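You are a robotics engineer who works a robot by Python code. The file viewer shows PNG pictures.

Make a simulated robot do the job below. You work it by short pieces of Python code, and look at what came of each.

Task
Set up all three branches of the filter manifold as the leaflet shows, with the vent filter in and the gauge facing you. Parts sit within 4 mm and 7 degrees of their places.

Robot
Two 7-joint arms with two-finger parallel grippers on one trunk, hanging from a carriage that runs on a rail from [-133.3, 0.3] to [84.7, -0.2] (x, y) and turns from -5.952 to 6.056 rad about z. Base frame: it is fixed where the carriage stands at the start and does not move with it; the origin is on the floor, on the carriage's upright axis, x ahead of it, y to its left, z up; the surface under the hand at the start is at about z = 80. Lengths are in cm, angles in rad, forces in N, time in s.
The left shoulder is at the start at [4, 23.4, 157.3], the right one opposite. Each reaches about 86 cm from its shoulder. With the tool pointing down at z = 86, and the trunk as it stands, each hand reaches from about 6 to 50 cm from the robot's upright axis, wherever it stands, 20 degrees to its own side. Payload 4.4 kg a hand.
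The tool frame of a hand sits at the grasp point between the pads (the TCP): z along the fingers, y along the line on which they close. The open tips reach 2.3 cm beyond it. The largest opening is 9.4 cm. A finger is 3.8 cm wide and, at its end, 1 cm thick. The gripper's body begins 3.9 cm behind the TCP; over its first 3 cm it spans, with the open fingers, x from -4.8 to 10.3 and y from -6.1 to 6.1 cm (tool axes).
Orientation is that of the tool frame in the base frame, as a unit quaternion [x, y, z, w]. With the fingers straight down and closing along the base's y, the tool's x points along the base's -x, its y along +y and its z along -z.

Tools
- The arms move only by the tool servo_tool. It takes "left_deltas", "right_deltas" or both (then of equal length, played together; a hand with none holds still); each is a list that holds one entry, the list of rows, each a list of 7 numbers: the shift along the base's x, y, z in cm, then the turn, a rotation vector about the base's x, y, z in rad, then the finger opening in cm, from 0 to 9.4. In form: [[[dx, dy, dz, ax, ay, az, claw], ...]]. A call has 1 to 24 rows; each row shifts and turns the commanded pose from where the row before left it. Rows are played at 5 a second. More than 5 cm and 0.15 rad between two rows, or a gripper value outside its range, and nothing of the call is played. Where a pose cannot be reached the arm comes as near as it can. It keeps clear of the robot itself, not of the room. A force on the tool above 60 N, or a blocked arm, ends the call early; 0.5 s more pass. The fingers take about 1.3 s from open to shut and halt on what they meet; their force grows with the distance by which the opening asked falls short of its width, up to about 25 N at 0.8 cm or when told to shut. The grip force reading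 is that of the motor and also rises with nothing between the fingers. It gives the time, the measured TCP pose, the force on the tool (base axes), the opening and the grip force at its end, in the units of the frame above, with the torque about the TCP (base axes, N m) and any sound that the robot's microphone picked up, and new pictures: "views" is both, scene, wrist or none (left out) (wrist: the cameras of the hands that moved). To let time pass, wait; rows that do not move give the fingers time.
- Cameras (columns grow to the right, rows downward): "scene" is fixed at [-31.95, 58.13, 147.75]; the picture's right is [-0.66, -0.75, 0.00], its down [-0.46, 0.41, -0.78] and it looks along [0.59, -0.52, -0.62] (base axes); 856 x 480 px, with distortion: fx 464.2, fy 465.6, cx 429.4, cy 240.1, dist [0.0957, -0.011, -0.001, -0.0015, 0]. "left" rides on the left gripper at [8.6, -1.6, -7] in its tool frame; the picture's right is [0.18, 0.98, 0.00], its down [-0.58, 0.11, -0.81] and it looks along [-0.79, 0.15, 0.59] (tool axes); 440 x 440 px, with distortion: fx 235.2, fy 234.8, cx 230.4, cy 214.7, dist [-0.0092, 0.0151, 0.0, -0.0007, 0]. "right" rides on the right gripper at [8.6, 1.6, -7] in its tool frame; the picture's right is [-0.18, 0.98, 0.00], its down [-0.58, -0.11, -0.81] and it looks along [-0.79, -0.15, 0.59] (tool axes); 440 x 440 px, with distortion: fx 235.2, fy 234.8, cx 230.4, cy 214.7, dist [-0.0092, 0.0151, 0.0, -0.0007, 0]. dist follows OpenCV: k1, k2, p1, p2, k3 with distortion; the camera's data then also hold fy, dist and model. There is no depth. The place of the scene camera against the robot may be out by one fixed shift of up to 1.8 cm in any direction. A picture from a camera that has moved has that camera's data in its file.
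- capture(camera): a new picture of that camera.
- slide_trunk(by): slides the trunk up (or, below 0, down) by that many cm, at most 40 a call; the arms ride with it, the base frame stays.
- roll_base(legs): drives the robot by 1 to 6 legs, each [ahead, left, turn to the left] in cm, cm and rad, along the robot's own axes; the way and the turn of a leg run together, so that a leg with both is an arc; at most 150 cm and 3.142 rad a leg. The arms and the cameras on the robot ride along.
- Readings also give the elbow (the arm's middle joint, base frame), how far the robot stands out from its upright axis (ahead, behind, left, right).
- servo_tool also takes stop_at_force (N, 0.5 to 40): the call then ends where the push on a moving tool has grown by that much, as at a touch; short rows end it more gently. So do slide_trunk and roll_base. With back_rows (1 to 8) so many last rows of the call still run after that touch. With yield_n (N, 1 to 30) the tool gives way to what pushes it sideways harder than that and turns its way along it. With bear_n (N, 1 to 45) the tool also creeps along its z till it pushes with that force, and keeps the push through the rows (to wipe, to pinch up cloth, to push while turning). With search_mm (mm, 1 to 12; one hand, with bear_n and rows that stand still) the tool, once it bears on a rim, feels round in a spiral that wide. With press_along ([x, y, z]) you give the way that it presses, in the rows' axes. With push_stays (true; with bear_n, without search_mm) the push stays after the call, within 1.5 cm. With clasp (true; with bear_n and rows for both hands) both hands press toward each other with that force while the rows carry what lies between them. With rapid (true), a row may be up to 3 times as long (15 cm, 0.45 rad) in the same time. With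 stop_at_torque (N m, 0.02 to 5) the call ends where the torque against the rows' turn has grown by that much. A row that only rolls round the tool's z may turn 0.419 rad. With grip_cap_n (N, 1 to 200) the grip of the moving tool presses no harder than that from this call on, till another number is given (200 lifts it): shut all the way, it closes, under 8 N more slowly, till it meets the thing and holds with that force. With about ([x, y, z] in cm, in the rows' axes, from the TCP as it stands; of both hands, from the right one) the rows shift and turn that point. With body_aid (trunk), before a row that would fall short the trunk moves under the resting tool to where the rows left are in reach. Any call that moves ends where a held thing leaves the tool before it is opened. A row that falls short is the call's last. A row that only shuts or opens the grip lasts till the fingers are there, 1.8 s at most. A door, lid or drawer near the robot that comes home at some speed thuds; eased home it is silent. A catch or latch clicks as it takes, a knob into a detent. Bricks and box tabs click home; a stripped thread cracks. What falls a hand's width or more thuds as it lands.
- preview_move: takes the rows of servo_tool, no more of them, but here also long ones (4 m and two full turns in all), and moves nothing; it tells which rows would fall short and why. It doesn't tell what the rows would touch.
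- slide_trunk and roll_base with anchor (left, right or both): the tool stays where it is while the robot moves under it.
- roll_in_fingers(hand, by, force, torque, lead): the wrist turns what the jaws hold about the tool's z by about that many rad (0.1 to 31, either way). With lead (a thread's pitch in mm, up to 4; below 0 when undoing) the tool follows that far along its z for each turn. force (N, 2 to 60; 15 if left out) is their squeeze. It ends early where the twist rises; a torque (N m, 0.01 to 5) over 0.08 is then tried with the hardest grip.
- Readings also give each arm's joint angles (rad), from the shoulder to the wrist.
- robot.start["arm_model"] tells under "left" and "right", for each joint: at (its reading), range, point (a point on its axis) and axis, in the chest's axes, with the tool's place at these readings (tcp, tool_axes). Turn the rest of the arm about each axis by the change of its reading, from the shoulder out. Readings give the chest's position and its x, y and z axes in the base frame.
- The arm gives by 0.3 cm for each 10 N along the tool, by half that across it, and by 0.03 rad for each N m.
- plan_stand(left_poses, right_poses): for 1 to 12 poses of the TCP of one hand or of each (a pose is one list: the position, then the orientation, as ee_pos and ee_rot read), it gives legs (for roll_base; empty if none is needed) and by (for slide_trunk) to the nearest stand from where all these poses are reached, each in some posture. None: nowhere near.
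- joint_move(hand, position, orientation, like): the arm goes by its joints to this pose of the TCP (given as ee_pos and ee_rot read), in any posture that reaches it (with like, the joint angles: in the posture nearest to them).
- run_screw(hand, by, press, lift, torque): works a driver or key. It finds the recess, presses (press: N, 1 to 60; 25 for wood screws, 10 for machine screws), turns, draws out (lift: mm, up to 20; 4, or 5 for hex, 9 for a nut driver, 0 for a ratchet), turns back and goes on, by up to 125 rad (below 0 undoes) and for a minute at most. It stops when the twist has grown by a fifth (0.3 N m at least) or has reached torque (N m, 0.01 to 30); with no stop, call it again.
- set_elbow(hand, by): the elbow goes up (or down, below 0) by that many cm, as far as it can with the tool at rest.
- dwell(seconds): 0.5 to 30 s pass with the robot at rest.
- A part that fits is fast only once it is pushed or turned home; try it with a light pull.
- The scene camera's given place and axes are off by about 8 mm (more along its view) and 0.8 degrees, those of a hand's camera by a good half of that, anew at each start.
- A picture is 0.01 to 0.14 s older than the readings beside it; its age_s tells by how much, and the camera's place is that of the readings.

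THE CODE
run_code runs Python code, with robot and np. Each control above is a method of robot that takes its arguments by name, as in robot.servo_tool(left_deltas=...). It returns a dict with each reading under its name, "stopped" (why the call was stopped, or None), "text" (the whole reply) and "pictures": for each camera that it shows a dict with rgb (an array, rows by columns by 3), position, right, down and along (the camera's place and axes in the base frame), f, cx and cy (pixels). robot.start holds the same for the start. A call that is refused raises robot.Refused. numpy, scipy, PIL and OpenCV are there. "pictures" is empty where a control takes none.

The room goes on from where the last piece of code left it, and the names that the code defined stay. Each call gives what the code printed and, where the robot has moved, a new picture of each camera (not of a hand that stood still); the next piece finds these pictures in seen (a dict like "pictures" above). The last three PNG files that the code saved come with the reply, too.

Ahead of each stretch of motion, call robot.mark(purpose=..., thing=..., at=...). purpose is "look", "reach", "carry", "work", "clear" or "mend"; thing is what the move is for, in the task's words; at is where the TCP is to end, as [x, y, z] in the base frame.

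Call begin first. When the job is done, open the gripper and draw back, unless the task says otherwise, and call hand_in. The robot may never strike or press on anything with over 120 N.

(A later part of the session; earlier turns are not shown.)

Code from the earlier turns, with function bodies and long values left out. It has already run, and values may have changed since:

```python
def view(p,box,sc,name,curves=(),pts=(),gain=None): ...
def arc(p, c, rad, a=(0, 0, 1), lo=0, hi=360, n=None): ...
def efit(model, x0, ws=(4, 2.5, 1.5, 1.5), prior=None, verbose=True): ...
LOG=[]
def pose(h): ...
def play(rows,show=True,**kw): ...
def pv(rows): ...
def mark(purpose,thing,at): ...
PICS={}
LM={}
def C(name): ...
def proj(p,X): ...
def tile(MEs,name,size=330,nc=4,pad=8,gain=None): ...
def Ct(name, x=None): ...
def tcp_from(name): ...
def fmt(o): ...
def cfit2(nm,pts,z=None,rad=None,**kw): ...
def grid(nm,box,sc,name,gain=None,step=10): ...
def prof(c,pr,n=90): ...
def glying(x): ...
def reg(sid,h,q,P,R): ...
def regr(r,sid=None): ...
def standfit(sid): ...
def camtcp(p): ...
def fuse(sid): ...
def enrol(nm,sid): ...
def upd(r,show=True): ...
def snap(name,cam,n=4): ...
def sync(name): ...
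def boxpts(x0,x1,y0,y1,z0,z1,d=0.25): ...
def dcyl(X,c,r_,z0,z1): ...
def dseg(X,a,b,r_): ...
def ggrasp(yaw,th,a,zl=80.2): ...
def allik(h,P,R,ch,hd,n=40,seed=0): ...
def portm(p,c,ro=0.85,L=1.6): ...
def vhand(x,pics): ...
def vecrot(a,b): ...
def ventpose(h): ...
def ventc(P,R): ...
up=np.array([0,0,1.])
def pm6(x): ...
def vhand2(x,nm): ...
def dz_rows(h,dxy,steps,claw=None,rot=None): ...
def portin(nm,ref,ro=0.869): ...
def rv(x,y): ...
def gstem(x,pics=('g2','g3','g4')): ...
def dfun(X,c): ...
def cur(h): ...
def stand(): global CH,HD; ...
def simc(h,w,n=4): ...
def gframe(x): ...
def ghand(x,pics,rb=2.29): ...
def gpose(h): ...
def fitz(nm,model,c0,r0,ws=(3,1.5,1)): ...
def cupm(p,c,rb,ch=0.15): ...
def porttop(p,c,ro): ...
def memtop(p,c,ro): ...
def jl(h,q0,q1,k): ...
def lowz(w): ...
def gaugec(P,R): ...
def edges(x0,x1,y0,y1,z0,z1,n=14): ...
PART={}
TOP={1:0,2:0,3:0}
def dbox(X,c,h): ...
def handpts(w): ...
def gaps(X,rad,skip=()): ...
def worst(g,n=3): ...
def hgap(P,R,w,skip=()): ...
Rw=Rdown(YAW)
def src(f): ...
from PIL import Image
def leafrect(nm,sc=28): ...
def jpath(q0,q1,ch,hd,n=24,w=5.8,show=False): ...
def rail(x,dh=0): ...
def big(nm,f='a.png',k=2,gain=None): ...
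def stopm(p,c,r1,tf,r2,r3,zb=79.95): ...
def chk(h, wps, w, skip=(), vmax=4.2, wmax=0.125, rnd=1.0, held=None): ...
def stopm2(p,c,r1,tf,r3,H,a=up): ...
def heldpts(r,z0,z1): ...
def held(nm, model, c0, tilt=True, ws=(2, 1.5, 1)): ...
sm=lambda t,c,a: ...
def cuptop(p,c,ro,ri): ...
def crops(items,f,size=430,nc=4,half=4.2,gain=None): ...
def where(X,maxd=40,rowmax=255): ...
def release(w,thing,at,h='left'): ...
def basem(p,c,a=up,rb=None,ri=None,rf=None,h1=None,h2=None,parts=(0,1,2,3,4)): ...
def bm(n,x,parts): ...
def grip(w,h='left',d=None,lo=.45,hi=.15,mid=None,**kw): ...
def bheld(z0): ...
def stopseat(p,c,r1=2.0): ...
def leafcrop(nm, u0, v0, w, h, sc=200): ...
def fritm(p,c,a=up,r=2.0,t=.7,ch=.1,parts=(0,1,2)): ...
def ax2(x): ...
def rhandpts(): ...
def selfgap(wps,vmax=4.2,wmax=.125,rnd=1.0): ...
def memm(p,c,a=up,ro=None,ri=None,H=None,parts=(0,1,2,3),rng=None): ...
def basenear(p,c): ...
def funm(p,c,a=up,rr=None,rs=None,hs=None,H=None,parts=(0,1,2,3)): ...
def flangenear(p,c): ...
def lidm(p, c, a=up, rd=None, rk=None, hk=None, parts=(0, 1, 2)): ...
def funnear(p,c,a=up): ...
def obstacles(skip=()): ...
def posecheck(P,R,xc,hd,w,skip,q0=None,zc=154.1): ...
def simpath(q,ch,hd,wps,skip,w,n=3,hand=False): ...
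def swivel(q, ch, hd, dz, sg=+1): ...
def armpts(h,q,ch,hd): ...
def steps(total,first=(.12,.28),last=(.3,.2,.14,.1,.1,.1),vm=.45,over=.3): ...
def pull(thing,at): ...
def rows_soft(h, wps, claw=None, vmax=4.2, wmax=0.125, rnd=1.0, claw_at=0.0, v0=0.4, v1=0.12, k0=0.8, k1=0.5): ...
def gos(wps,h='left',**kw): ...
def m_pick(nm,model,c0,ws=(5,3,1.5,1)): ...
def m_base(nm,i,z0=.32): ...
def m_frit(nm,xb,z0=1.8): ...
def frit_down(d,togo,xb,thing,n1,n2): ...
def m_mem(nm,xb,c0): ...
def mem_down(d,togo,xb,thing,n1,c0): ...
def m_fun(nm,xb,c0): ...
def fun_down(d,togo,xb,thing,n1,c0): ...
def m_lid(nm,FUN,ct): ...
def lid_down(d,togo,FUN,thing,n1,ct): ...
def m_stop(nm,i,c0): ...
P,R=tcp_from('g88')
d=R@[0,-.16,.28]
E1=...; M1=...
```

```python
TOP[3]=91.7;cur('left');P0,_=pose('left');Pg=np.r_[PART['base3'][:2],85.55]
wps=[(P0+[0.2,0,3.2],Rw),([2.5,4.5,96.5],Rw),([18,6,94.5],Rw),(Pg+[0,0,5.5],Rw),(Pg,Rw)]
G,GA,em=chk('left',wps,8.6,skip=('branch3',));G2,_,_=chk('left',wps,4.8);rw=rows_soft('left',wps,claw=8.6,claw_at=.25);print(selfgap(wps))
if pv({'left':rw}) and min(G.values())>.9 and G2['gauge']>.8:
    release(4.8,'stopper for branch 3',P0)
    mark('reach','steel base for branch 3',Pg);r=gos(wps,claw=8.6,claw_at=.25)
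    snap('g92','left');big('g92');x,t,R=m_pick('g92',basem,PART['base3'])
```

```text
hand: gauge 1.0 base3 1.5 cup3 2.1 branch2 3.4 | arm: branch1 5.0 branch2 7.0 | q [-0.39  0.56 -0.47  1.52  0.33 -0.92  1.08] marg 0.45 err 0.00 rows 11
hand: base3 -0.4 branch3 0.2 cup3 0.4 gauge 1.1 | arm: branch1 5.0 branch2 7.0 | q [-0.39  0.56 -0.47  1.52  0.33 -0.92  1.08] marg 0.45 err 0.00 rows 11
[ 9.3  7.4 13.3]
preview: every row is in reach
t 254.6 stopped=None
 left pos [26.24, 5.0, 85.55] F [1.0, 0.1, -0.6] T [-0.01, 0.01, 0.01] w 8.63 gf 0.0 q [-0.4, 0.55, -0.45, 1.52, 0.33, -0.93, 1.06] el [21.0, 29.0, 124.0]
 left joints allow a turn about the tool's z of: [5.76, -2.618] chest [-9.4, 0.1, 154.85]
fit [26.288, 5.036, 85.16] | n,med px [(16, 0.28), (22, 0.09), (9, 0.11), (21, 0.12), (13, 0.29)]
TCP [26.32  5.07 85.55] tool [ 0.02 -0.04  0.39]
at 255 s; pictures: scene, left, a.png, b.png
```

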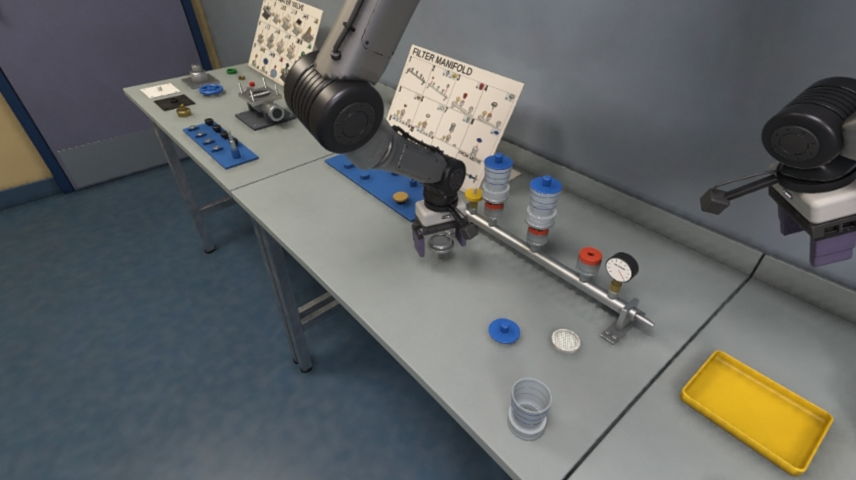

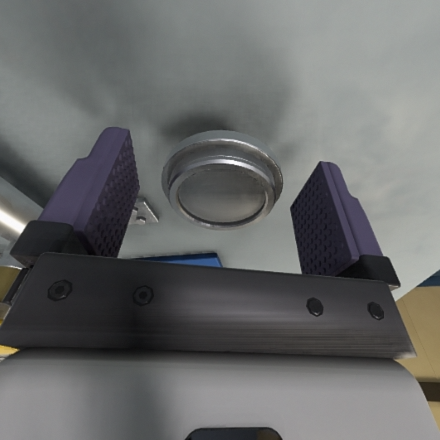

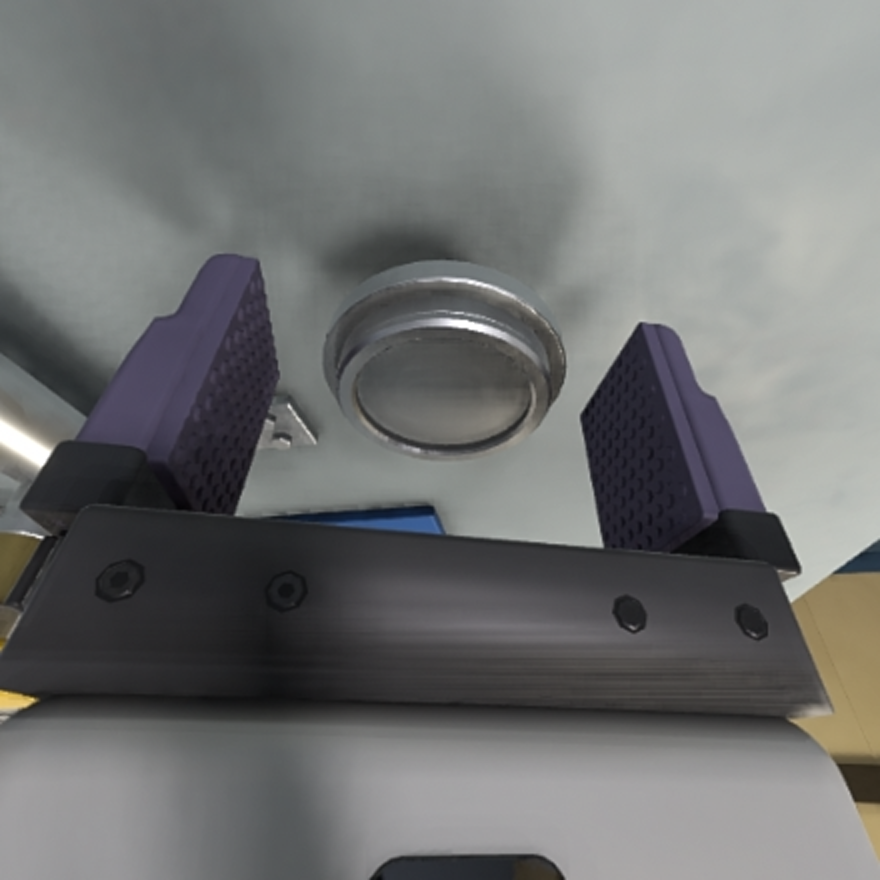

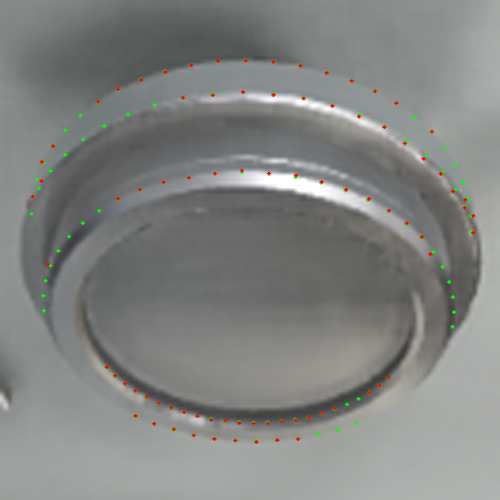

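```python
sync('g92');P0,_=pose('left');Ph=np.array([-1.25,-7.57,97.95])
wps=[(P0+[0,0,5],Rw),([14,6,96.5],Rw),([1.5,3.5,99.5],Rw),(Ph+[0,2,1.8],Rw),(Ph+[0,0,1.1],Rw),(Ph,Rw)]
G,GA,em=chk('left',wps,5.75,skip=('base3',),held=bheld(.39));print(selfgap(wps))
if pv({'left':rows_soft('left',wps)}) and min(G.values())>.4:
    mark('reach','steel base for branch 3',P0)
    if grip(5.75):
        snap('g93','left');PART.pop('base3')
        cB,aB,M1,E1=held('g93',lambda t,c,a:basem(t,c,a),[.02,0,.39],ws=(3,2,1.2,1))
        if abs(aB[0])<.03:
            mark('carry','steel base for branch 3',Ph);cur('left');r=gos(wps)
            snap('g94','left');big('g94');d,togo=m_base('g94',3,cB[2])
```

```text
hand: branch3 0.5 gauge 1.5 cup3 1.7 branch2 3.9 | arm: branch1 5.0 knob1 7.1 | q [-0.52  0.07 -0.72  1.89 -0.29 -1.44  1.32] marg 0.42 err 0.00 rows 11
[ 9.4  4.8 11.3]
preview: every row is in reach
t 256.2 stopped=None
 left pos [26.23, 5.01, 85.53] F [0.6, 0.4, 0.5] T [-0.01, -0.02, -0.01] w 5.7 gf 25.2 q [-0.4, 0.55, -0.45, 1.52, 0.33, -0.93, 1.06] el [21.0, 29.0, 124.0]
 left_mean force: [-0.04, 0.1, 0.07]
 right_mean force: [-0.1, 0.07, -0.03]
 left joints allow a turn about the tool's z of: [5.76, -2.618] chest [-9.4, 0.1, 154.85]
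grip ok True
fit [-0.014, 0.013, 0.369, -0.001, 0.006] | n,med px [(21, 0.17), (16, 0.08), (9, 0.14), (17, 0.27), (14, 0.2)]
t 259.4 stopped=None
 left pos [-1.24, -7.6, 97.82] F [-0.7, -0.7, -0.9] T [-0.03, 0.02, 0.01] w 5.7 gf 24.4 q [-0.52, 0.07, -0.72, 1.88, -0.28, -1.44, 1.32] el [3.0, 24.0, 122.0]
 left joints allow a turn about the tool's z of: [6.109, -0.698] chest [-9.4, 0.1, 154.81]
fit [-0.006, 0.012, 0.367, -0.002, 0.005] | n,med px [(15, 0.15), (17, 0.05), (2, 0.11), (19, 0.18), (14, 0.08)]
fit [-1.418, -7.623, 91.791] | n,med px [(30, 0.27), (10, 0.19), (13, 0.46)]
TCP [-1.23 -7.56 97.9 ] tip [-1.27 -7.56 92.23] d [-0.14 -0.06] tilt [0.56 0.12] to go 3.54
at 259 s; pictures: scene, left, a.png, b.png
```

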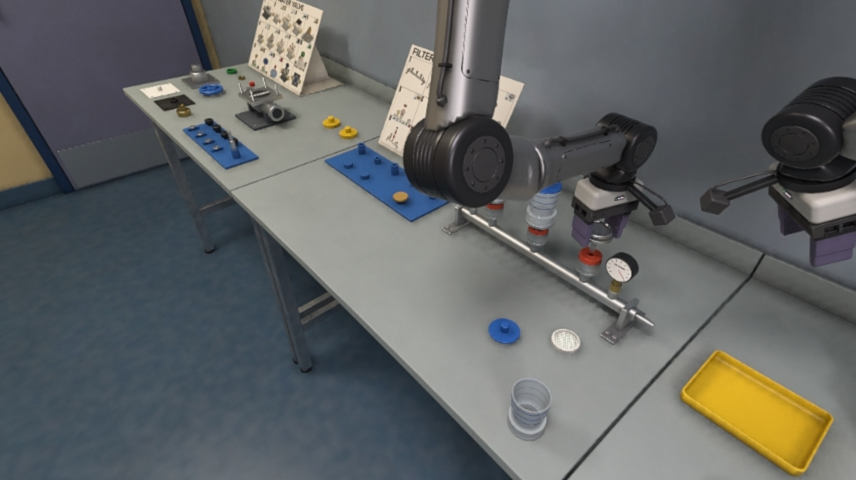

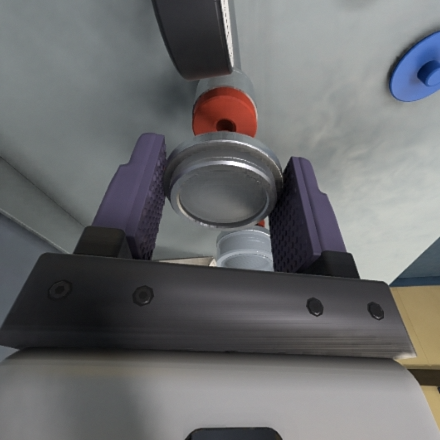

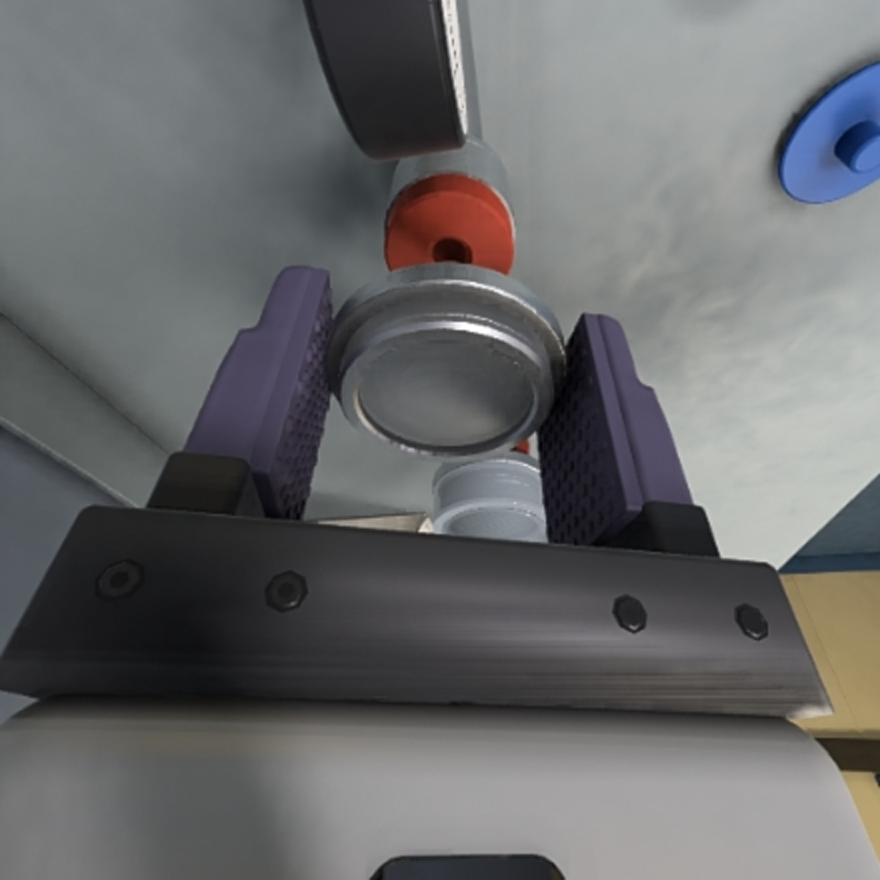

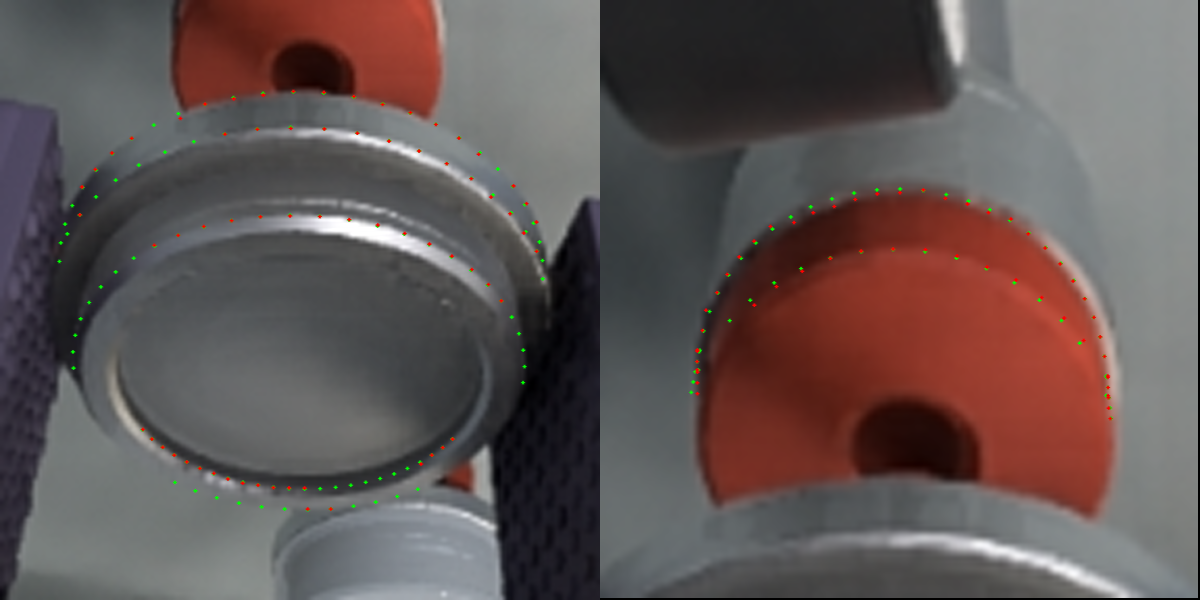

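```python
P,R=pose('left');d=np.array([-.05,-.07]);togo=3.54
mark('carry','filter base for branch 3',P+[d[0],d[1],-togo])
r=play(dz_rows('left',d,steps(togo,first=(.2,.28,.25,.25,.35),last=(.3,.2,.14,.12,.12,.12),over=.4)),stop_at_force=8)
print(r['text'][:600])
snap('g95','left');p=C('g95');P,R=tcp_from('g95');cB,aB,M1,E1=held('g95',lambda t,c,a:basem(t,c,a),[0,0,.37]);print('TCP',P,'base top',P+R@cB,np.degrees(R@aB)[:2])
snap('s25','scene');q=C('s25');uv=proj(q,np.array([-1.27,-7.57,93.]))
Image.fromarray(np.hstack([view(p,(152,75,302,225),5,None),view(q,(round(uv[0])-25,round(uv[1])-25,round(uv[0])+25,round(uv[1])+25),15,None)])).save('a.png')
```

```text
t 261.3 stopped=stopped in row 7 (left hand): the force on the tool changed by as much as was asked; the commanded pose now lies on the row's line, as far along as the tool got
 left pos [-1.31, -7.71, 96.92] F [-0.1, 1.0, 0.4] T [0.02, -0.01, 0.04] w 5.7 gf 24.8 q [-0.51, 0.07, -0.72, 1.85, -0.28, -1.42, 1.34] el [3.0, 24.0, 121.0]
 left joints allow a turn about the tool's z of: [6.109, -0.698]
 stopped in row 7 (left hand): the force on the tool changed by as much as was asked; the commanded pose now lies on the row's line, as far along as the tool got chest [-9.4, 0.11, 154.81]
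t: 261.3
left_ee_pos: [-1.31, -7.71, 96.92]
left_ee_rot: [0.174, 0.985, 0.0, -0.003]
left_contact_force: [-0.1, 1.0, 0.4]
left_wrist_torque: [0.02, -0.01, 0.04]
left_width: 5.7
left_gripper_force: 24.8
left_joint angles: [-0.506, 0.07, -0.724, 1.847, -0.278, -1.422, 1.337]
left_elbow: [3.44, 23.55, 120.57]
right_ee_pos: [-26.77, -10.75, 109.65]
right_ee_rot: [0.896, 0.387, -0.199, 0.085]
right_contact_force: [1.0, 0.4, 0.7]
right_wrist_torque: [0.02, 0.04, 0.0]
right_width: 5.33
right_gripper_force: 0.1
right_joint angles: [-1.0, 0.4, -0.665, 2.363, -0.738, -1.604, 2.154]
right_elbow: [-53.15,
fit [-0.006, 0.013, 0.365, -0.002, 0.004] | n,med px [(15, 0.1), (17, 0.09), (5, 0.03), (19, 0.21), (15, 0.18)]
TCP [-1.26 -7.67 96.87] base top [-1.26 -7.65 96.51] [0.45 0.1 ]
at 261 s; pictures: scene, left, a.png
```

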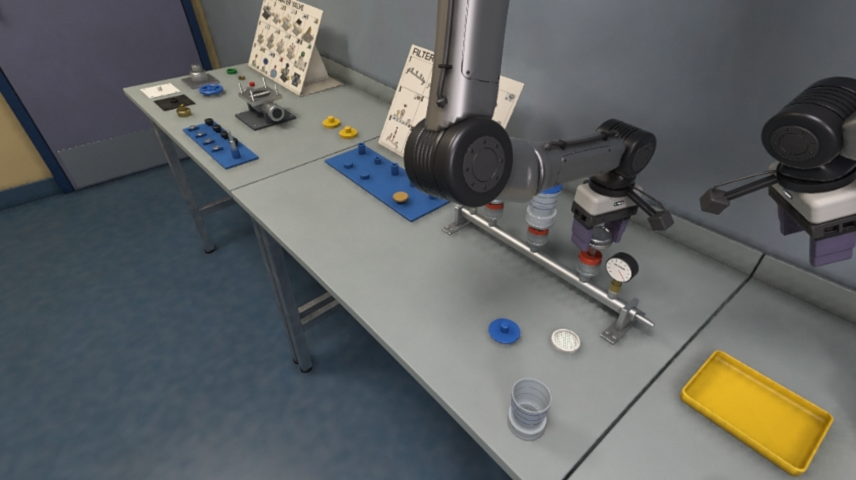

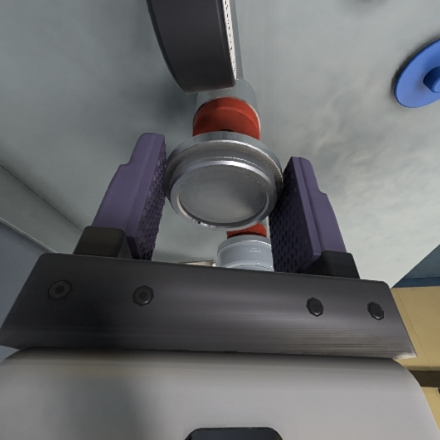

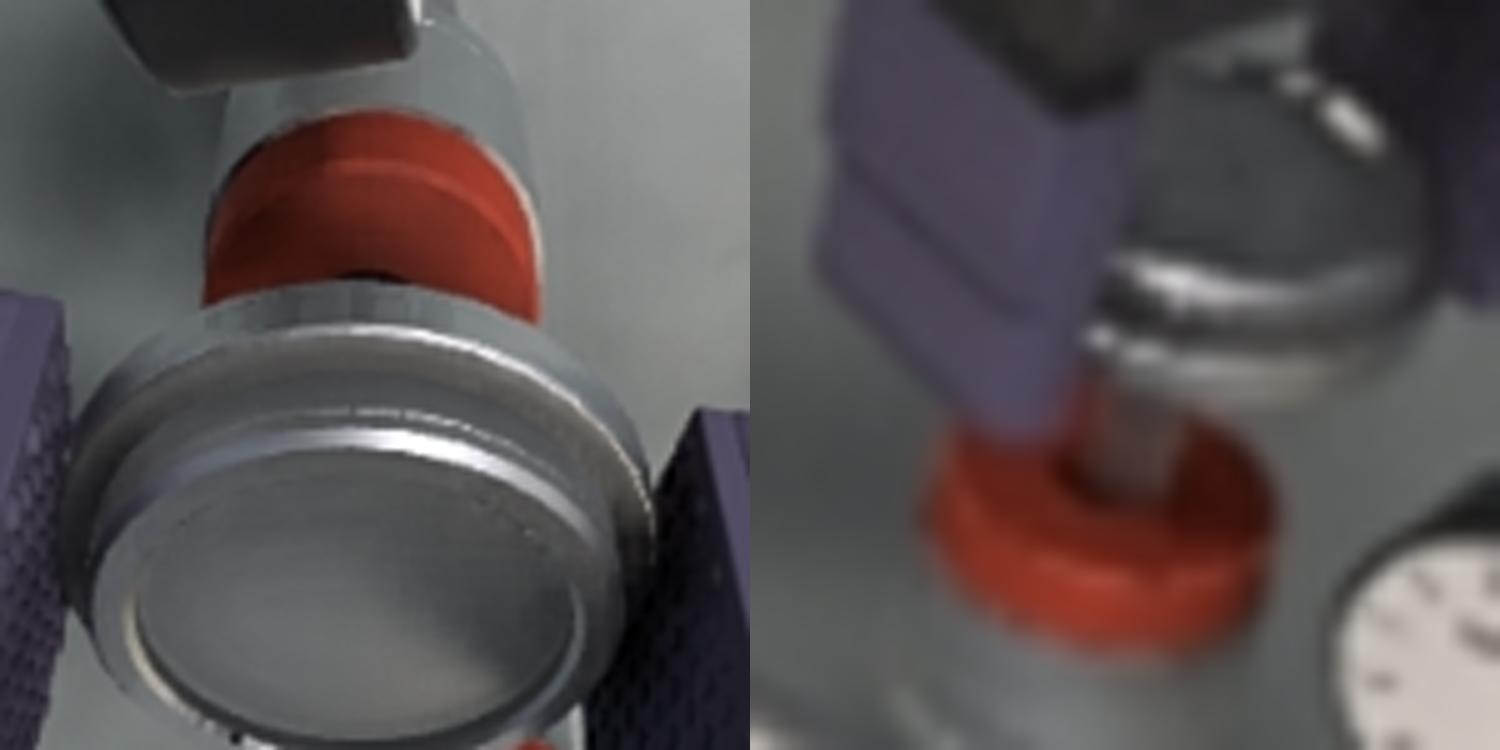

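```python
P,R=pose('left');togo=96.51-93.99
mark('carry','filter base for branch 3',P+[0,.06,-togo])
r=play(dz_rows('left',(0,.06),steps(togo,first=(.04,.2,.3),last=(.3,.2,.14,.12,.12,.12),over=.4)),stop_at_force=8)
snap('g96','left');p=C('g96');P,R=tcp_from('g96');cB,aB,M1,E1=held('g96',lambda t,c,a:basem(t,c,a),[0,0,.37]);print('TCP',P,'base top',P+R@cB,np.degrees(R@aB)[:2])
snap('s26','scene');q=C('s26');uv=proj(q,np.array([-1.27,-7.57,93.]))
Image.fromarray(np.hstack([view(p,(152,75,302,225),5,None),view(q,(round(uv[0])-25,round(uv[1])-25,round(uv[0])+25,round(uv[1])+25),15,None)])).save('a.png')
```

```text
t 262.5 stopped=stopped in row 4 (left hand): the force on the tool changed by as much as was asked; the commanded pose now lies on the row's line, as far along as the tool got
 left pos [-1.34, -7.59, 96.73] F [0.4, 0.0, -0.9] T [-0.01, 0.02, 0.01] w 5.7 gf 25.1 q [-0.51, 0.07, -0.72, 1.85, -0.28, -1.42, 1.34] el [3.0, 24.0, 121.0]
 left joints allow a turn about the tool's z of: [6.109, -0.698]
 stopped in row 4 (left hand): the force on the tool changed by as much as was asked; the commanded pose now lies on the row's line, as far along as the tool got chest [-9.4, 0.1, 154.8]
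fit [-0.005, 0.01, 0.363, -0.002, 0.004] | n,med px [(15, 0.11), (17, 0.05), (5, 0.07), (19, 0.17), (15, 0.16)]
TCP [-1.28 -7.6  96.81] base top [-1.27 -7.59 96.45] [0.49 0.07]
at 263 s; pictures: scene, a.png
```

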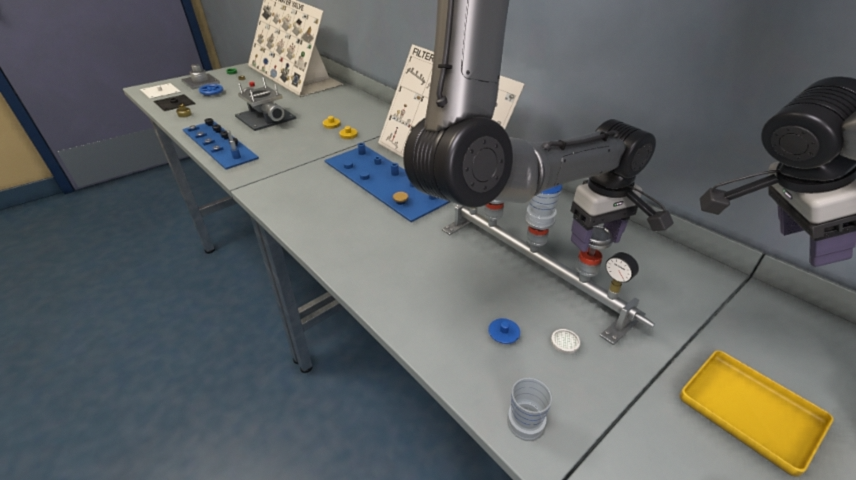

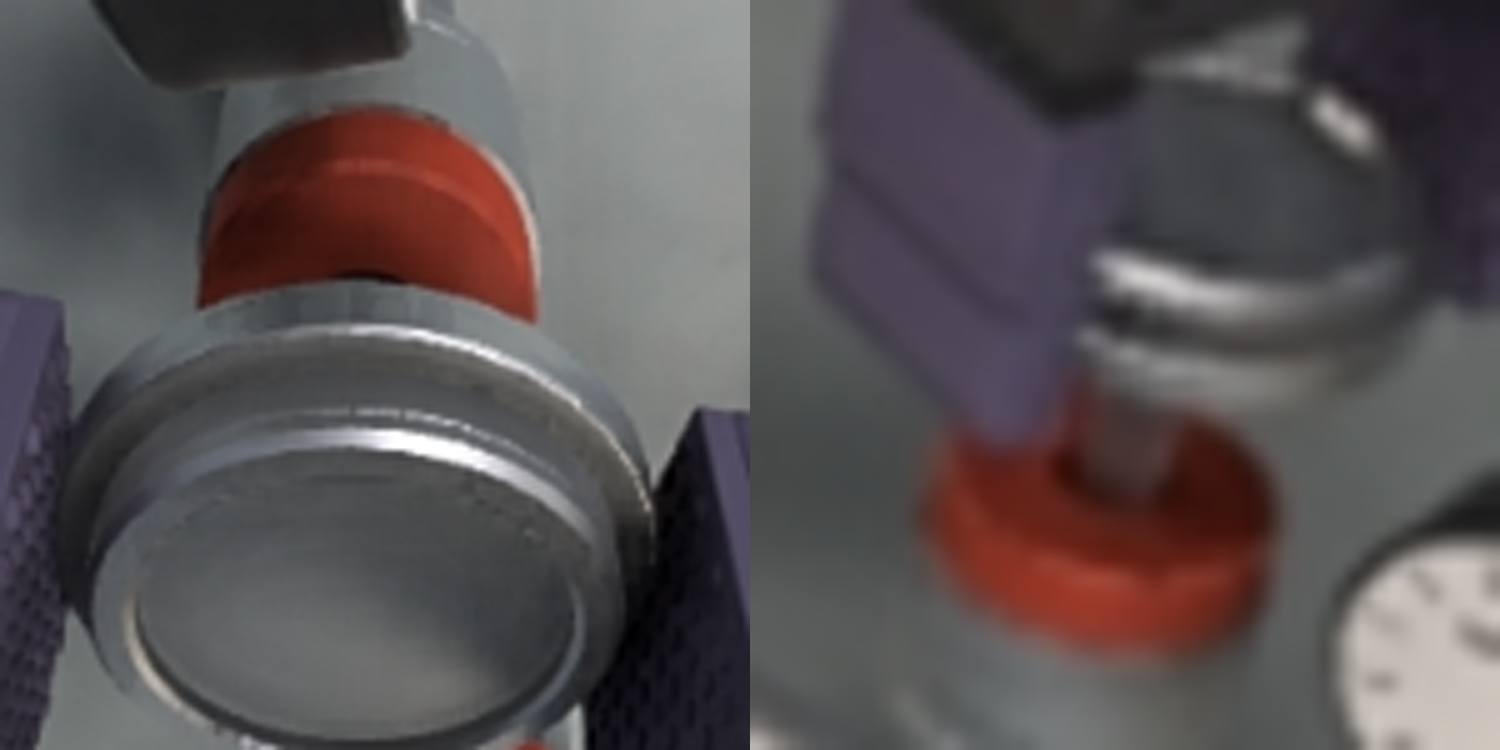

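```python
for i,l in enumerate(LOG):
    P=np.array(l['left_ee_pos'])
    if 93.5<P[2]<98.5 and abs(P[1]+7.6)<.6 and abs(l['left_width']-5.7)<.15:
        print(i,l['t'],P,l['left_contact_force'],l['left_wrist_torque'],l['left_width'],(l['stopped'] or '')[:30])
for k,v in PICS.items():
    if k[0]=='g':
        try:
            P,R=tcp_from(k)
        except Exception as e: continue
        if 93.5<P[2]<98.5 and abs(P[1]+7.6)<.6: print(k,P)
```

```text
29 87.6 [22.61 -7.61 97.93] [0.0, 0.2, -1.6] [-0.02, -0.02, -0.03] 5.69 
30 90.6 [22.61 -7.64 94.23] [-0.8, 0.7, -0.4] [0.02, -0.02, -0.02] 5.69 stopped in row 13 (left hand):
31 91.5 [22.6  -7.65 94.23] [-0.1, 2.6, 14.6] [0.18, 0.01, -0.01] 5.69 
32 92.8 [22.83 -7.62 94.13] [-0.1, 3.7, 21.9] [0.1, 0.01, -0.09] 5.72 
33 93.7 [22.82 -7.64 94.12] [0.1, 1.0, 0.2] [0.01, 0.03, 0.04] 5.67 stopped in row 2 (left hand): 
34 95.2 [22.73 -7.76 94.46] [0.0, -0.7, -1.0] [0.0, -0.02, 0.01] 5.67 
35 97.0 [22.74 -7.62 94.14] [2.3, -2.3, -0.4] [-0.06, -0.04, 0.03] 5.67 stopped in row 6 (left hand): 
67 171.0 [10.75 -7.74 98.15] [0.0, -0.3, -1.6] [0.01, 0.03, -0.03] 5.74 
68 172.9 [10.61 -7.66 96.8 ] [0.9, -0.7, 0.9] [-0.01, -0.02, 0.02] 5.74 stopped in row 7 (left hand): 
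69 176.7 [10.87 -7.72 94.29] [-0.3, -0.2, -0.6] [0.03, -0.03, 0.0] 5.74 stopped in row 14 (left hand):
105 259.4 [-1.24 -7.6  97.82] [-0.7, -0.7, -0.9] [-0.03, 0.02, 0.01] 5.7 
106 261.3 [-1.31 -7.71 96.92] [-0.1, 1.0, 0.4] [0.02, -0.01, 0.04] 5.7 stopped in row 7 (left hand): 
107 262.5 [-1.34 -7.59 96.73] [0.4, 0.0, -0.9] [-0.01, 0.02, 0.01] 5.7 stopped in row 4 (left hand): 
g18 [22.92 -7.51 95.52]
g23 [22.56 -7.57 97.94]
g24 [22.71 -7.62 94.38]
g25 [22.73 -7.61 94.29]
g26 [22.74 -7.7  94.18]
g27 [22.76 -7.69 94.19]
g28 [22.77 -7.67 94.39]
g29 [22.74 -7.41 94.09]
g32 [22.74 -7.52 97.31]
g33 [22.66 -7.74 96.38]
g34 [22.71 -7.66 96.22]
g52 [10.45 -7.44 95.86]
g56 [10.69 -7.71 98.09]
g57 [10.6  -7.59 96.82]
g58 [10.83 -7.67 94.3 ]
g59 [10.82 -7.64 94.27]
g62 [10.83 -7.64 97.07]
g63 [10.66 -7.68 96.33]
g64 [10.67 -7.58 96.3 ]
g68 [11.08 -8.19 97.34]
g83 [-1.46 -7.61 95.76]
g94 [-1.23 -7.56 97.9 ]
g95 [-1.26 -7.66 96.87]
g96 [-1.28 -7.6  96.81]
at 263 s; pictures: none, as the robot has not moved
```

```python
out=[]
for nm,i in [('g23',1),('g56',2),('g57',2),('g94',3),('g95',3),('g96',3)]:
    p=C(nm);P,R=tcp_from(nm)
    t=Ct(nm)
    z0={1:.32,2:.32,3:.37}[i]
    import io,contextlib
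    with contextlib.redirect_stdout(io.StringIO()):
        cB,aB,M1,E1=held(nm,lambda t,c,a:basem(t,c,a),[0,0,z0])
    res=[]
    for sg in (.001,.3):
      with contextlib.redirect_stdout(io.StringIO()):
        x,M,E=efit(lambda x:[(p,arc(p,x[:3]-up*1.11,2.0,up,-85,85,n=30),dict(ch=[0,.6,.4],pol=1))]+stopseat(p,x[:3])[1:],np.r_[LM['cup%d'%i][:2],91.65],ws=(3,2,1.5,1),prior=lambda x:[(x[2]-91.65)/sg])
      tip=P+R@(cB-aB*5.3);res.append((np.round(x,2),np.round(x[:2]-tip[:2],2)))
    print(nm,'P',P,'cB',cB,'tip',tip,'tilt',np.degrees(R@aB)[:2],res)
    out.append(view(p,(180,80,275,175),5,None,gain=.75))
Image.fromarray(np.vstack([np.hstack(out[:3]),np.hstack(out[3:])])).save('a.png')
```

```text
g23 P [22.56 -7.57 97.94] cB [0.08 0.01 0.32] tip [22.48 -7.56 92.33] tilt [0.16 0.27] [(array([22.64, -7.61, 91.65]), array([ 0.17, -0.05])), (array([22.59, -7.61, 91.76]), array([ 0.11, -0.05]))]
g56 P [10.69 -7.71 98.09] cB [0.11 0.01 0.27] tip [10.59 -7.69 92.51] tilt [0.01 0.25] [(array([10.66, -7.67, 91.65]), array([0.07, 0.02])), (array([10.6 , -7.66, 91.8 ]), array([0.  , 0.04]))]
g57 P [10.6  -7.59 96.82] cB [0.11 0.01 0.27] tip [10.51 -7.57 91.25] tilt [-0.09  0.23] [(array([10.57, -7.6 , 91.65]), array([ 0.06, -0.03])), (array([10.53, -7.6 , 91.76]), array([ 0.02, -0.03]))]
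g94 P [-1.23 -7.56 97.9 ] cB [-0.01  0.01  0.37] tip [-1.27 -7.56 92.23] tilt [0.57 0.13] [(array([-1.35, -7.62, 91.65]), array([-0.08, -0.06])), (array([-1.43, -7.62, 91.81]), array([-0.15, -0.06]))]
g95 P [-1.26 -7.66 96.87] cB [-0.01  0.01  0.36] tip [-1.3  -7.66 91.21] tilt [0.45 0.1 ] [(array([-1.29, -7.62, 91.65]), array([0.  , 0.04])), (array([-1.34, -7.61, 91.77]), array([-0.04,  0.05]))]
g96 P [-1.28 -7.6  96.81] cB [-0.    0.01  0.36] tip [-1.32 -7.6  91.15] tilt [0.49 0.07] [(array([-1.37, -7.6 , 91.65]), array([-0.05, -0.  ])), (array([-1.42, -7.59, 91.76]), array([-0.1 ,  0.01]))]
at 263 s; pictures: a.png
```

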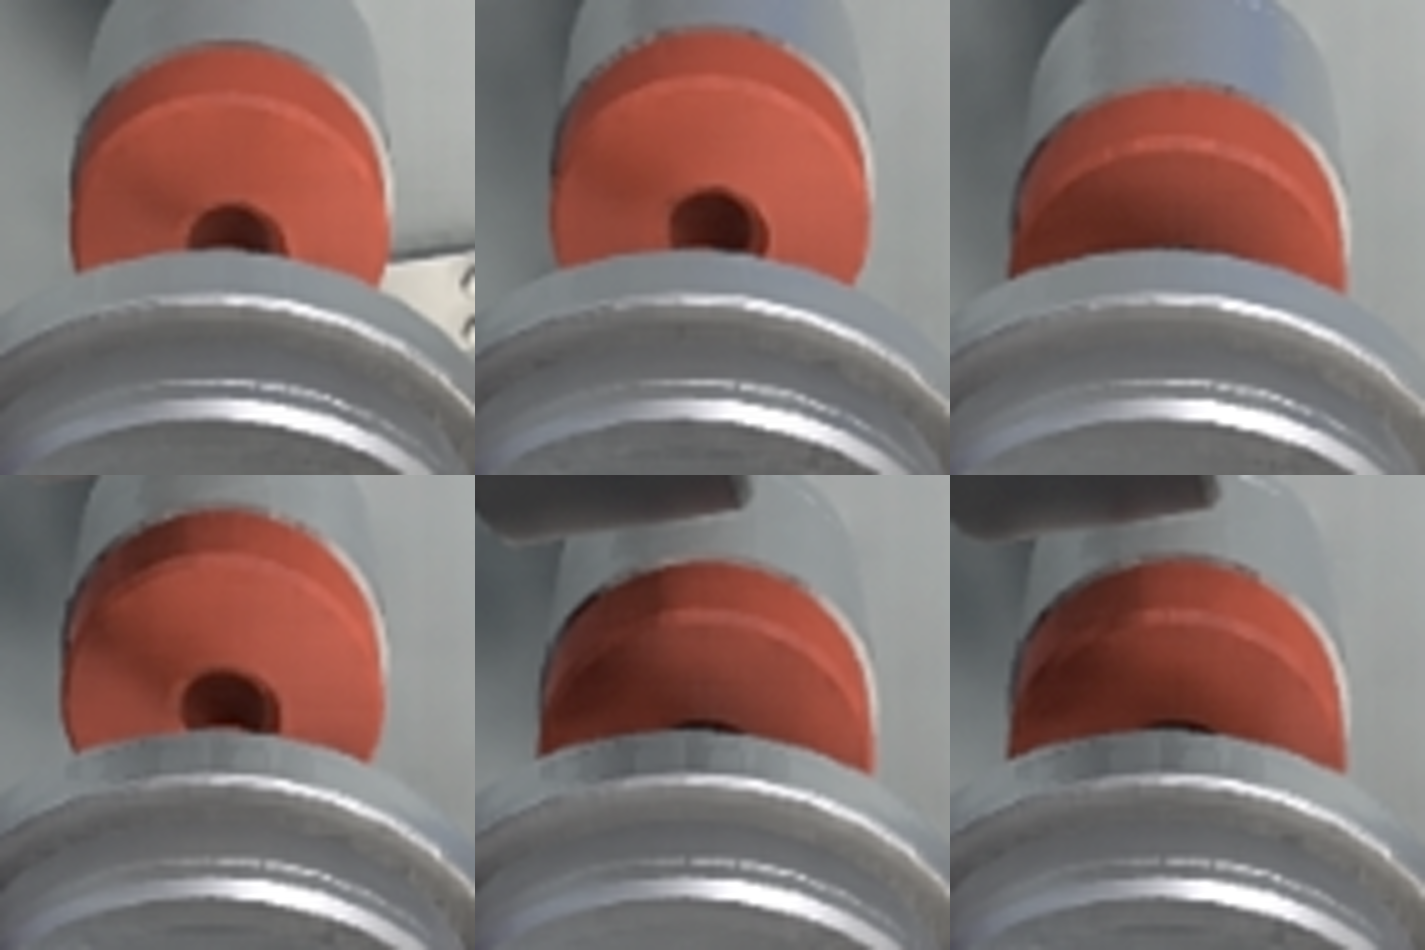

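```python
P,R=pose('left');togo=96.45-93.99
mark('carry','filter base for branch 3',P+[-.075,0,-togo])
r=play(dz_rows('left',(-.075,0),steps(togo,first=(.01,.12,.2,.3),last=(.3,.2,.14,.12,.12,.12),over=.4)),stop_at_force=9)
snap('g97','left');p=C('g97');P,R=tcp_from('g97');cB,aB,M1,E1=held('g97',lambda t,c,a:basem(t,c,a),[0,0,.37]);print('TCP',P,'base top',P+R@cB,np.degrees(R@aB)[:2])
snap('s27','scene');q=C('s27');uv=proj(q,np.array([-1.27,-7.57,93.]))
Image.fromarray(np.hstack([view(p,(152,75,302,225),5,None),view(q,(round(uv[0])-25,round(uv[1])-25,round(uv[0])+25,round(uv[1])+25),15,None)])).save('a.png')
```

```text
t 263.9 stopped=stopped in row 4 (left hand): the force on the tool changed by as much as was asked; the commanded pose now lies on the row's line, as far along as the tool got
 left pos [-1.35, -7.6, 96.84] F [1.7, -1.3, -0.3] T [-0.05, -0.09, 0.0] w 5.7 gf 24.6 q [-0.51, 0.07, -0.72, 1.85, -0.28, -1.42, 1.34] el [3.0, 24.0, 121.0]
 left joints allow a turn about the tool's z of: [6.109, -0.698]
 stopped in row 4 (left hand): the force on the tool changed by as much as was asked; the commanded pose now lies on the row's line, as far along as the tool got chest [-9.39, 0.09, 154.8]
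fit [-0.008, 0.014, 0.367, -0.001, 0.004] | n,med px [(15, 0.17), (16, 0.08), (5, 0.02), (19, 0.24), (16, 0.18)]
TCP [-1.35 -7.62 96.87] base top [-1.34 -7.61 96.5 ] [0.34 0.16]
at 264 s; pictures: scene, a.png
```

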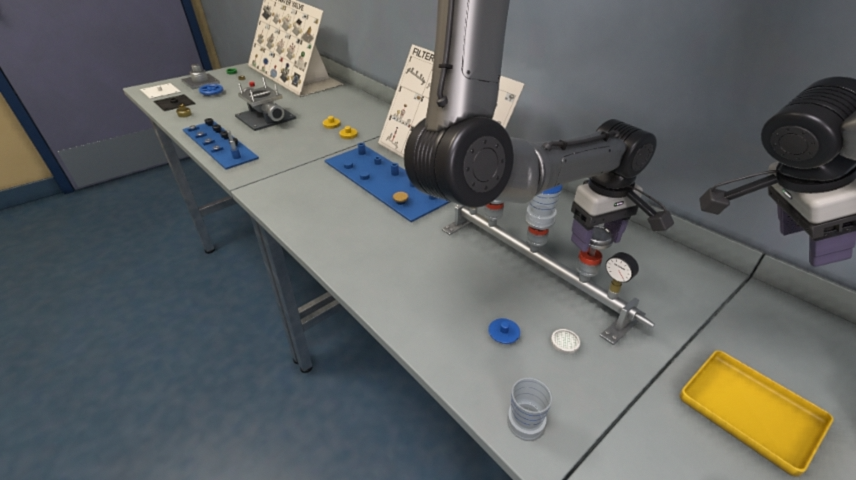

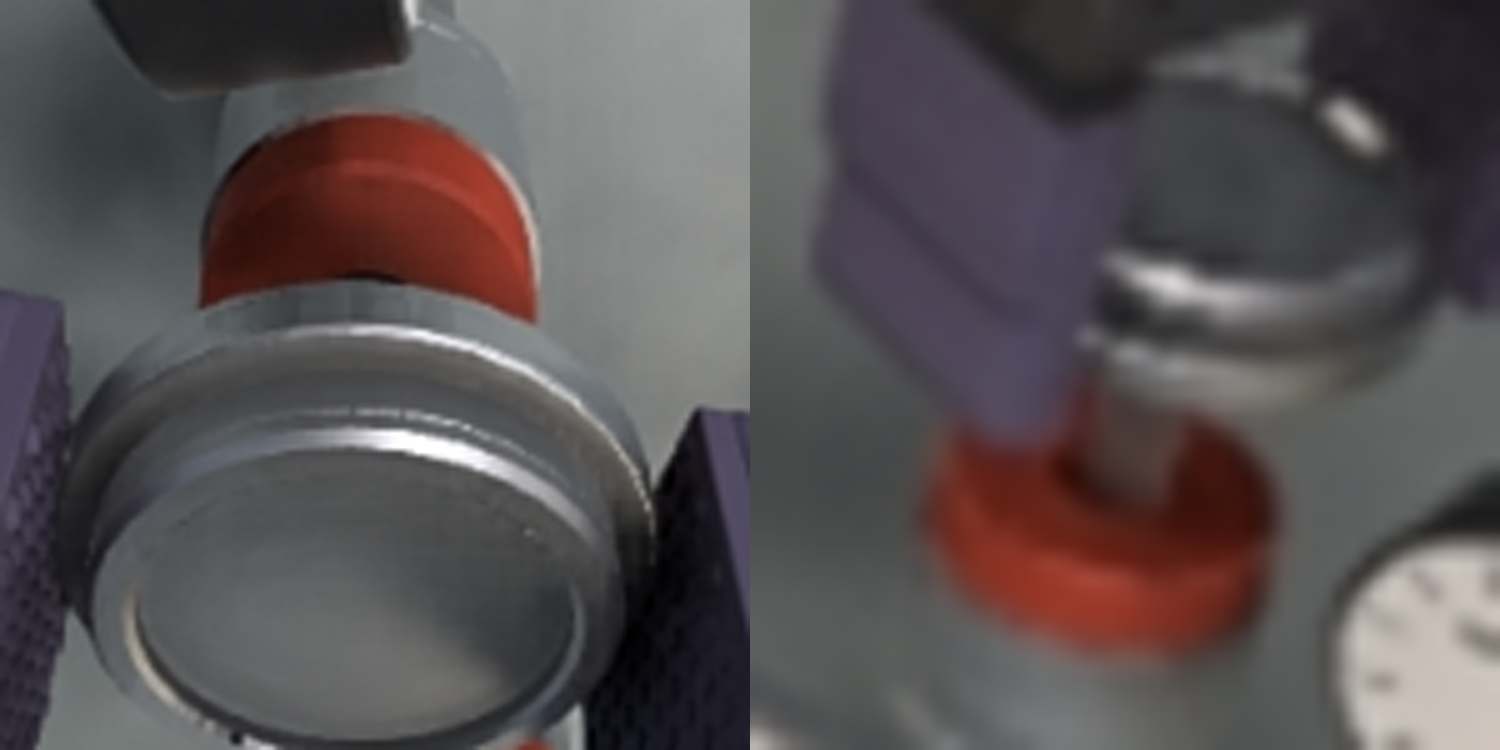

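```python
P,R=pose('left');togo=96.5-93.99
mark('carry','filter base for branch 3',P+[.125,-.03,-togo])
r=play(dz_rows('left',(.125,-.03),steps(togo,first=(.02,.12,.2,.3),last=(.3,.2,.14,.12,.12,.12),over=.4)),stop_at_force=10)
snap('g98','left');p=C('g98');P,R=tcp_from('g98');cB,aB,M1,E1=held('g98',lambda t,c,a:basem(t,c,a),[0,0,.37]);print('TCP',P,'base top',P+R@cB,np.degrees(R@aB)[:2])
snap('s28','scene');q=C('s28');uv=proj(q,np.array([-1.27,-7.57,93.]))
Image.fromarray(np.hstack([view(p,(152,75,302,225),5,None),view(q,(round(uv[0])-25,round(uv[1])-25,round(uv[0])+25,round(uv[1])+25),15,None)])).save('a.png')
```

```text
t 265.4 stopped=stopped in row 5 (left hand): the force on the tool changed by as much as was asked; the commanded pose now lies on the row's line, as far along as the tool got
 left pos [-1.27, -7.58, 96.8] F [0.9, 1.5, -0.3] T [0.05, -0.05, -0.01] w 5.7 gf 24.9 q [-0.51, 0.07, -0.72, 1.84, -0.28, -1.42, 1.33] el [3.0, 24.0, 121.0]
 left joints allow a turn about the tool's z of: [6.109, -0.698]
 stopped in row 5 (left hand): the force on the tool changed by as much as was asked; the commanded pose now lies on the row's line, as far along as the tool got chest [-9.39, 0.11, 154.81]
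fit [-0.002, 0.012, 0.362, 0.0, 0.004] | n,med px [(15, 0.16), (17, 0.1), (5, 0.03), (19, 0.15), (15, 0.18)]
TCP [-1.27 -7.63 96.79] base top [-1.27 -7.62 96.43] [0.35 0.05]
at 265 s; pictures: scene, a.png
```

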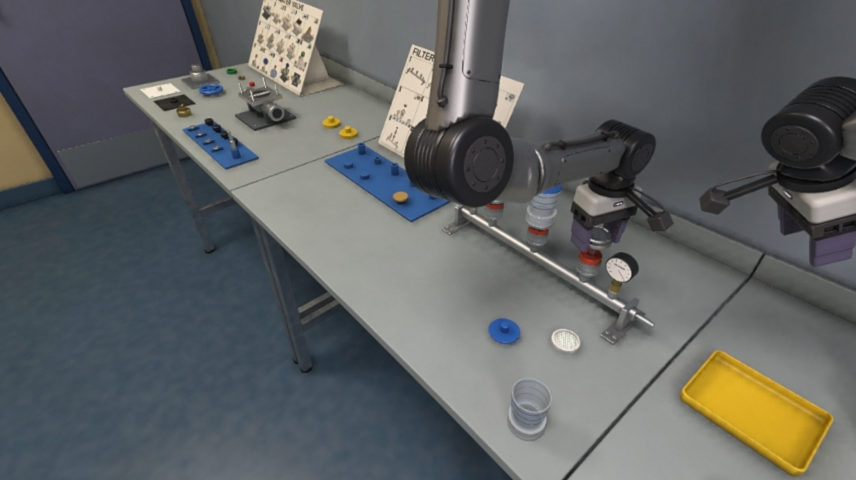

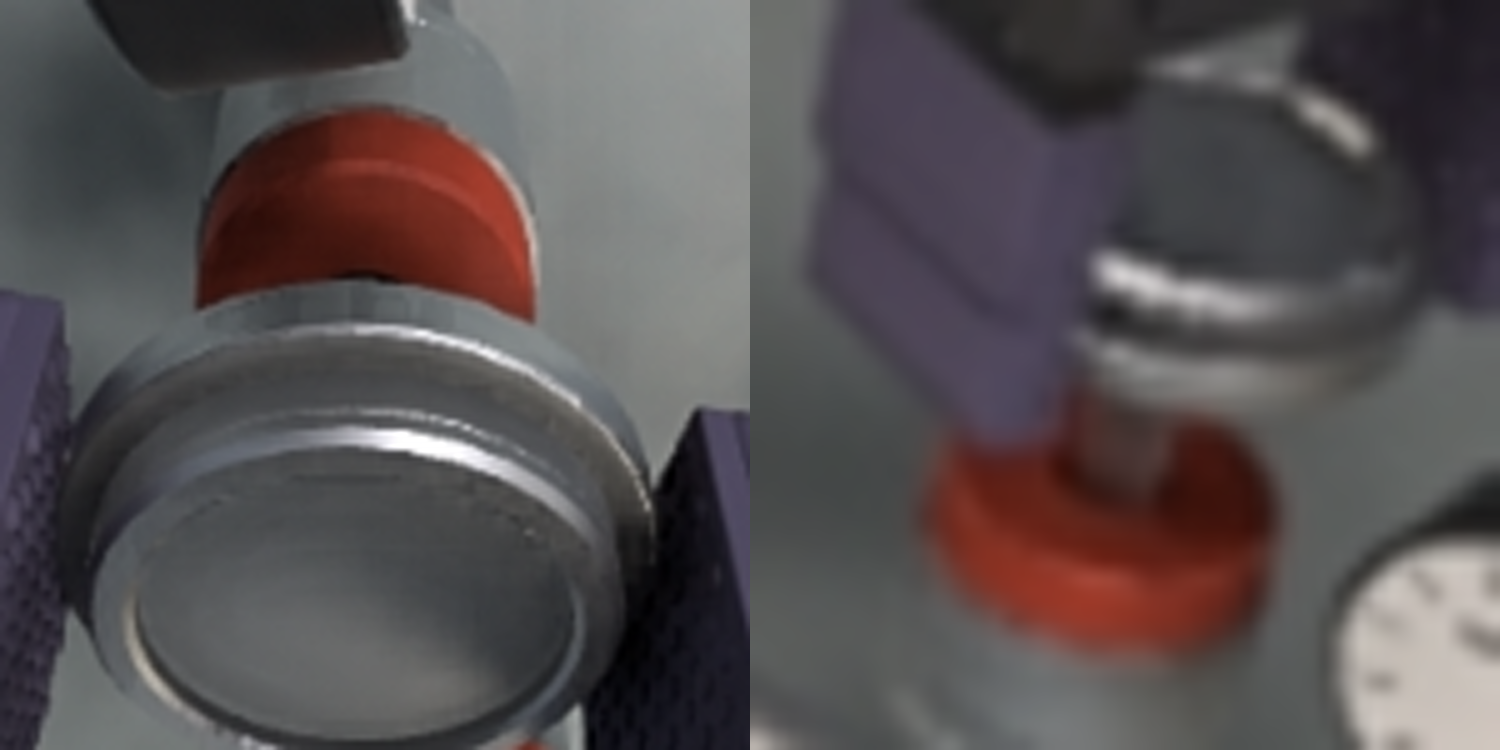

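```python
def quiet(f,*a,**k):
    with contextlib.redirect_stdout(io.StringIO()): return f(*a,**k)
for nm,z in [('g57',.27),('g95',.365),('g96',.365),('g97',.365),('g98',.365)]:
    p=C(nm);P,R=tcp_from(nm)
    o=[]
    for sg in(.001,.3):
        x,M,E=quiet(efit,lambda x:[(p,arc(p,x[:3]-up*1.11,2.0,up,-85,85,n=60),dict(ch=[0,.6,.4],pol=1))]+stopseat(p,x[:3])[1:],np.r_[LM['cup%d'%(2 if nm=='g57' else 3)][:2],91.72],ws=(3,2,1.5,1),prior=lambda x:[(x[2]-91.72)/sg])
        o.append(np.round(R.T@(x-P),3))
    cB,aB,M1,E1=quiet(held,nm,lambda t,c,a:basem(t,c,a),[0,0,z])
    print(nm,'stopper in tool',o,'base tip in tool',np.round(cB-aB*5.3,3),'tool tilt',np.degrees(R[:2,2]))
print(Rw)
r=robot.dwell(1.0) if False else None
for l in LOG[-5:]: print(l['left_contact_force'],l['left_wrist_torque'],l.get('left_ee_pos'),l['left_joint angles'])
```

```text
g57 stopper in tool [array([ 0.06, -0.03,  5.1 ]), array([ 0.09, -0.04,  5.02])] base tip in tool [ 0.1  -0.    5.57] tool tilt [ 0.06 -0.09]
g95 stopper in tool [array([0.04, 0.02, 5.15]), array([0.09, 0.01, 5.03])] base tip in tool [ 0.   -0.01  5.66] tool tilt [-0.28  0.11]
g96 stopper in tool [array([ 0.09, -0.04,  5.09]), array([ 0.11, -0.04,  5.05])] base tip in tool [ 0.01 -0.01  5.66] tool tilt [-0.3   0.11]
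g97 stopper in tool [array([ 0.02, -0.02,  5.15]), array([ 0.08, -0.03,  4.99])] base tip in tool [-0.   -0.01  5.67] tool tilt [-0.22  0.04]
g98 stopper in tool [array([ 0.09, -0.06,  5.07]), array([ 0.13, -0.07,  4.98])] base tip in tool [-0.   -0.01  5.66] tool tilt [-0.28  0.18]
[[-0.94  0.34  0.  ]
 [ 0.34  0.94  0.  ]
 [ 0.    0.   -1.  ]]
[-0.7, -0.7, -0.9] [-0.03, 0.02, 0.01] [-1.24, -7.6, 97.82] [-0.522, 0.068, -0.719, 1.885, -0.284, -1.445, 1.321]
[-0.1, 1.0, 0.4] [0.02, -0.01, 0.04] [-1.31, -7.71, 96.92] [-0.506, 0.07, -0.724, 1.847, -0.278, -1.422, 1.337]
[0.4, 0.0, -0.9] [-0.01, 0.02, 0.01] [-1.34, -7.59, 96.73] [-0.508, 0.07, -0.723, 1.847, -0.278, -1.419, 1.335]
[1.7, -1.3, -0.3] [-0.05, -0.09, 0.0] [-1.35, -7.6, 96.84] [-0.511, 0.068, -0.723, 1.848, -0.283, -1.417, 1.335]
[0.9, 1.5, -0.3] [0.05, -0.05, -0.01] [-1.27, -7.58, 96.8] [-0.51, 0.066, -0.719, 1.845, -0.281, -1.417, 1.332]
at 265 s; pictures: none, as the robot has not moved
```

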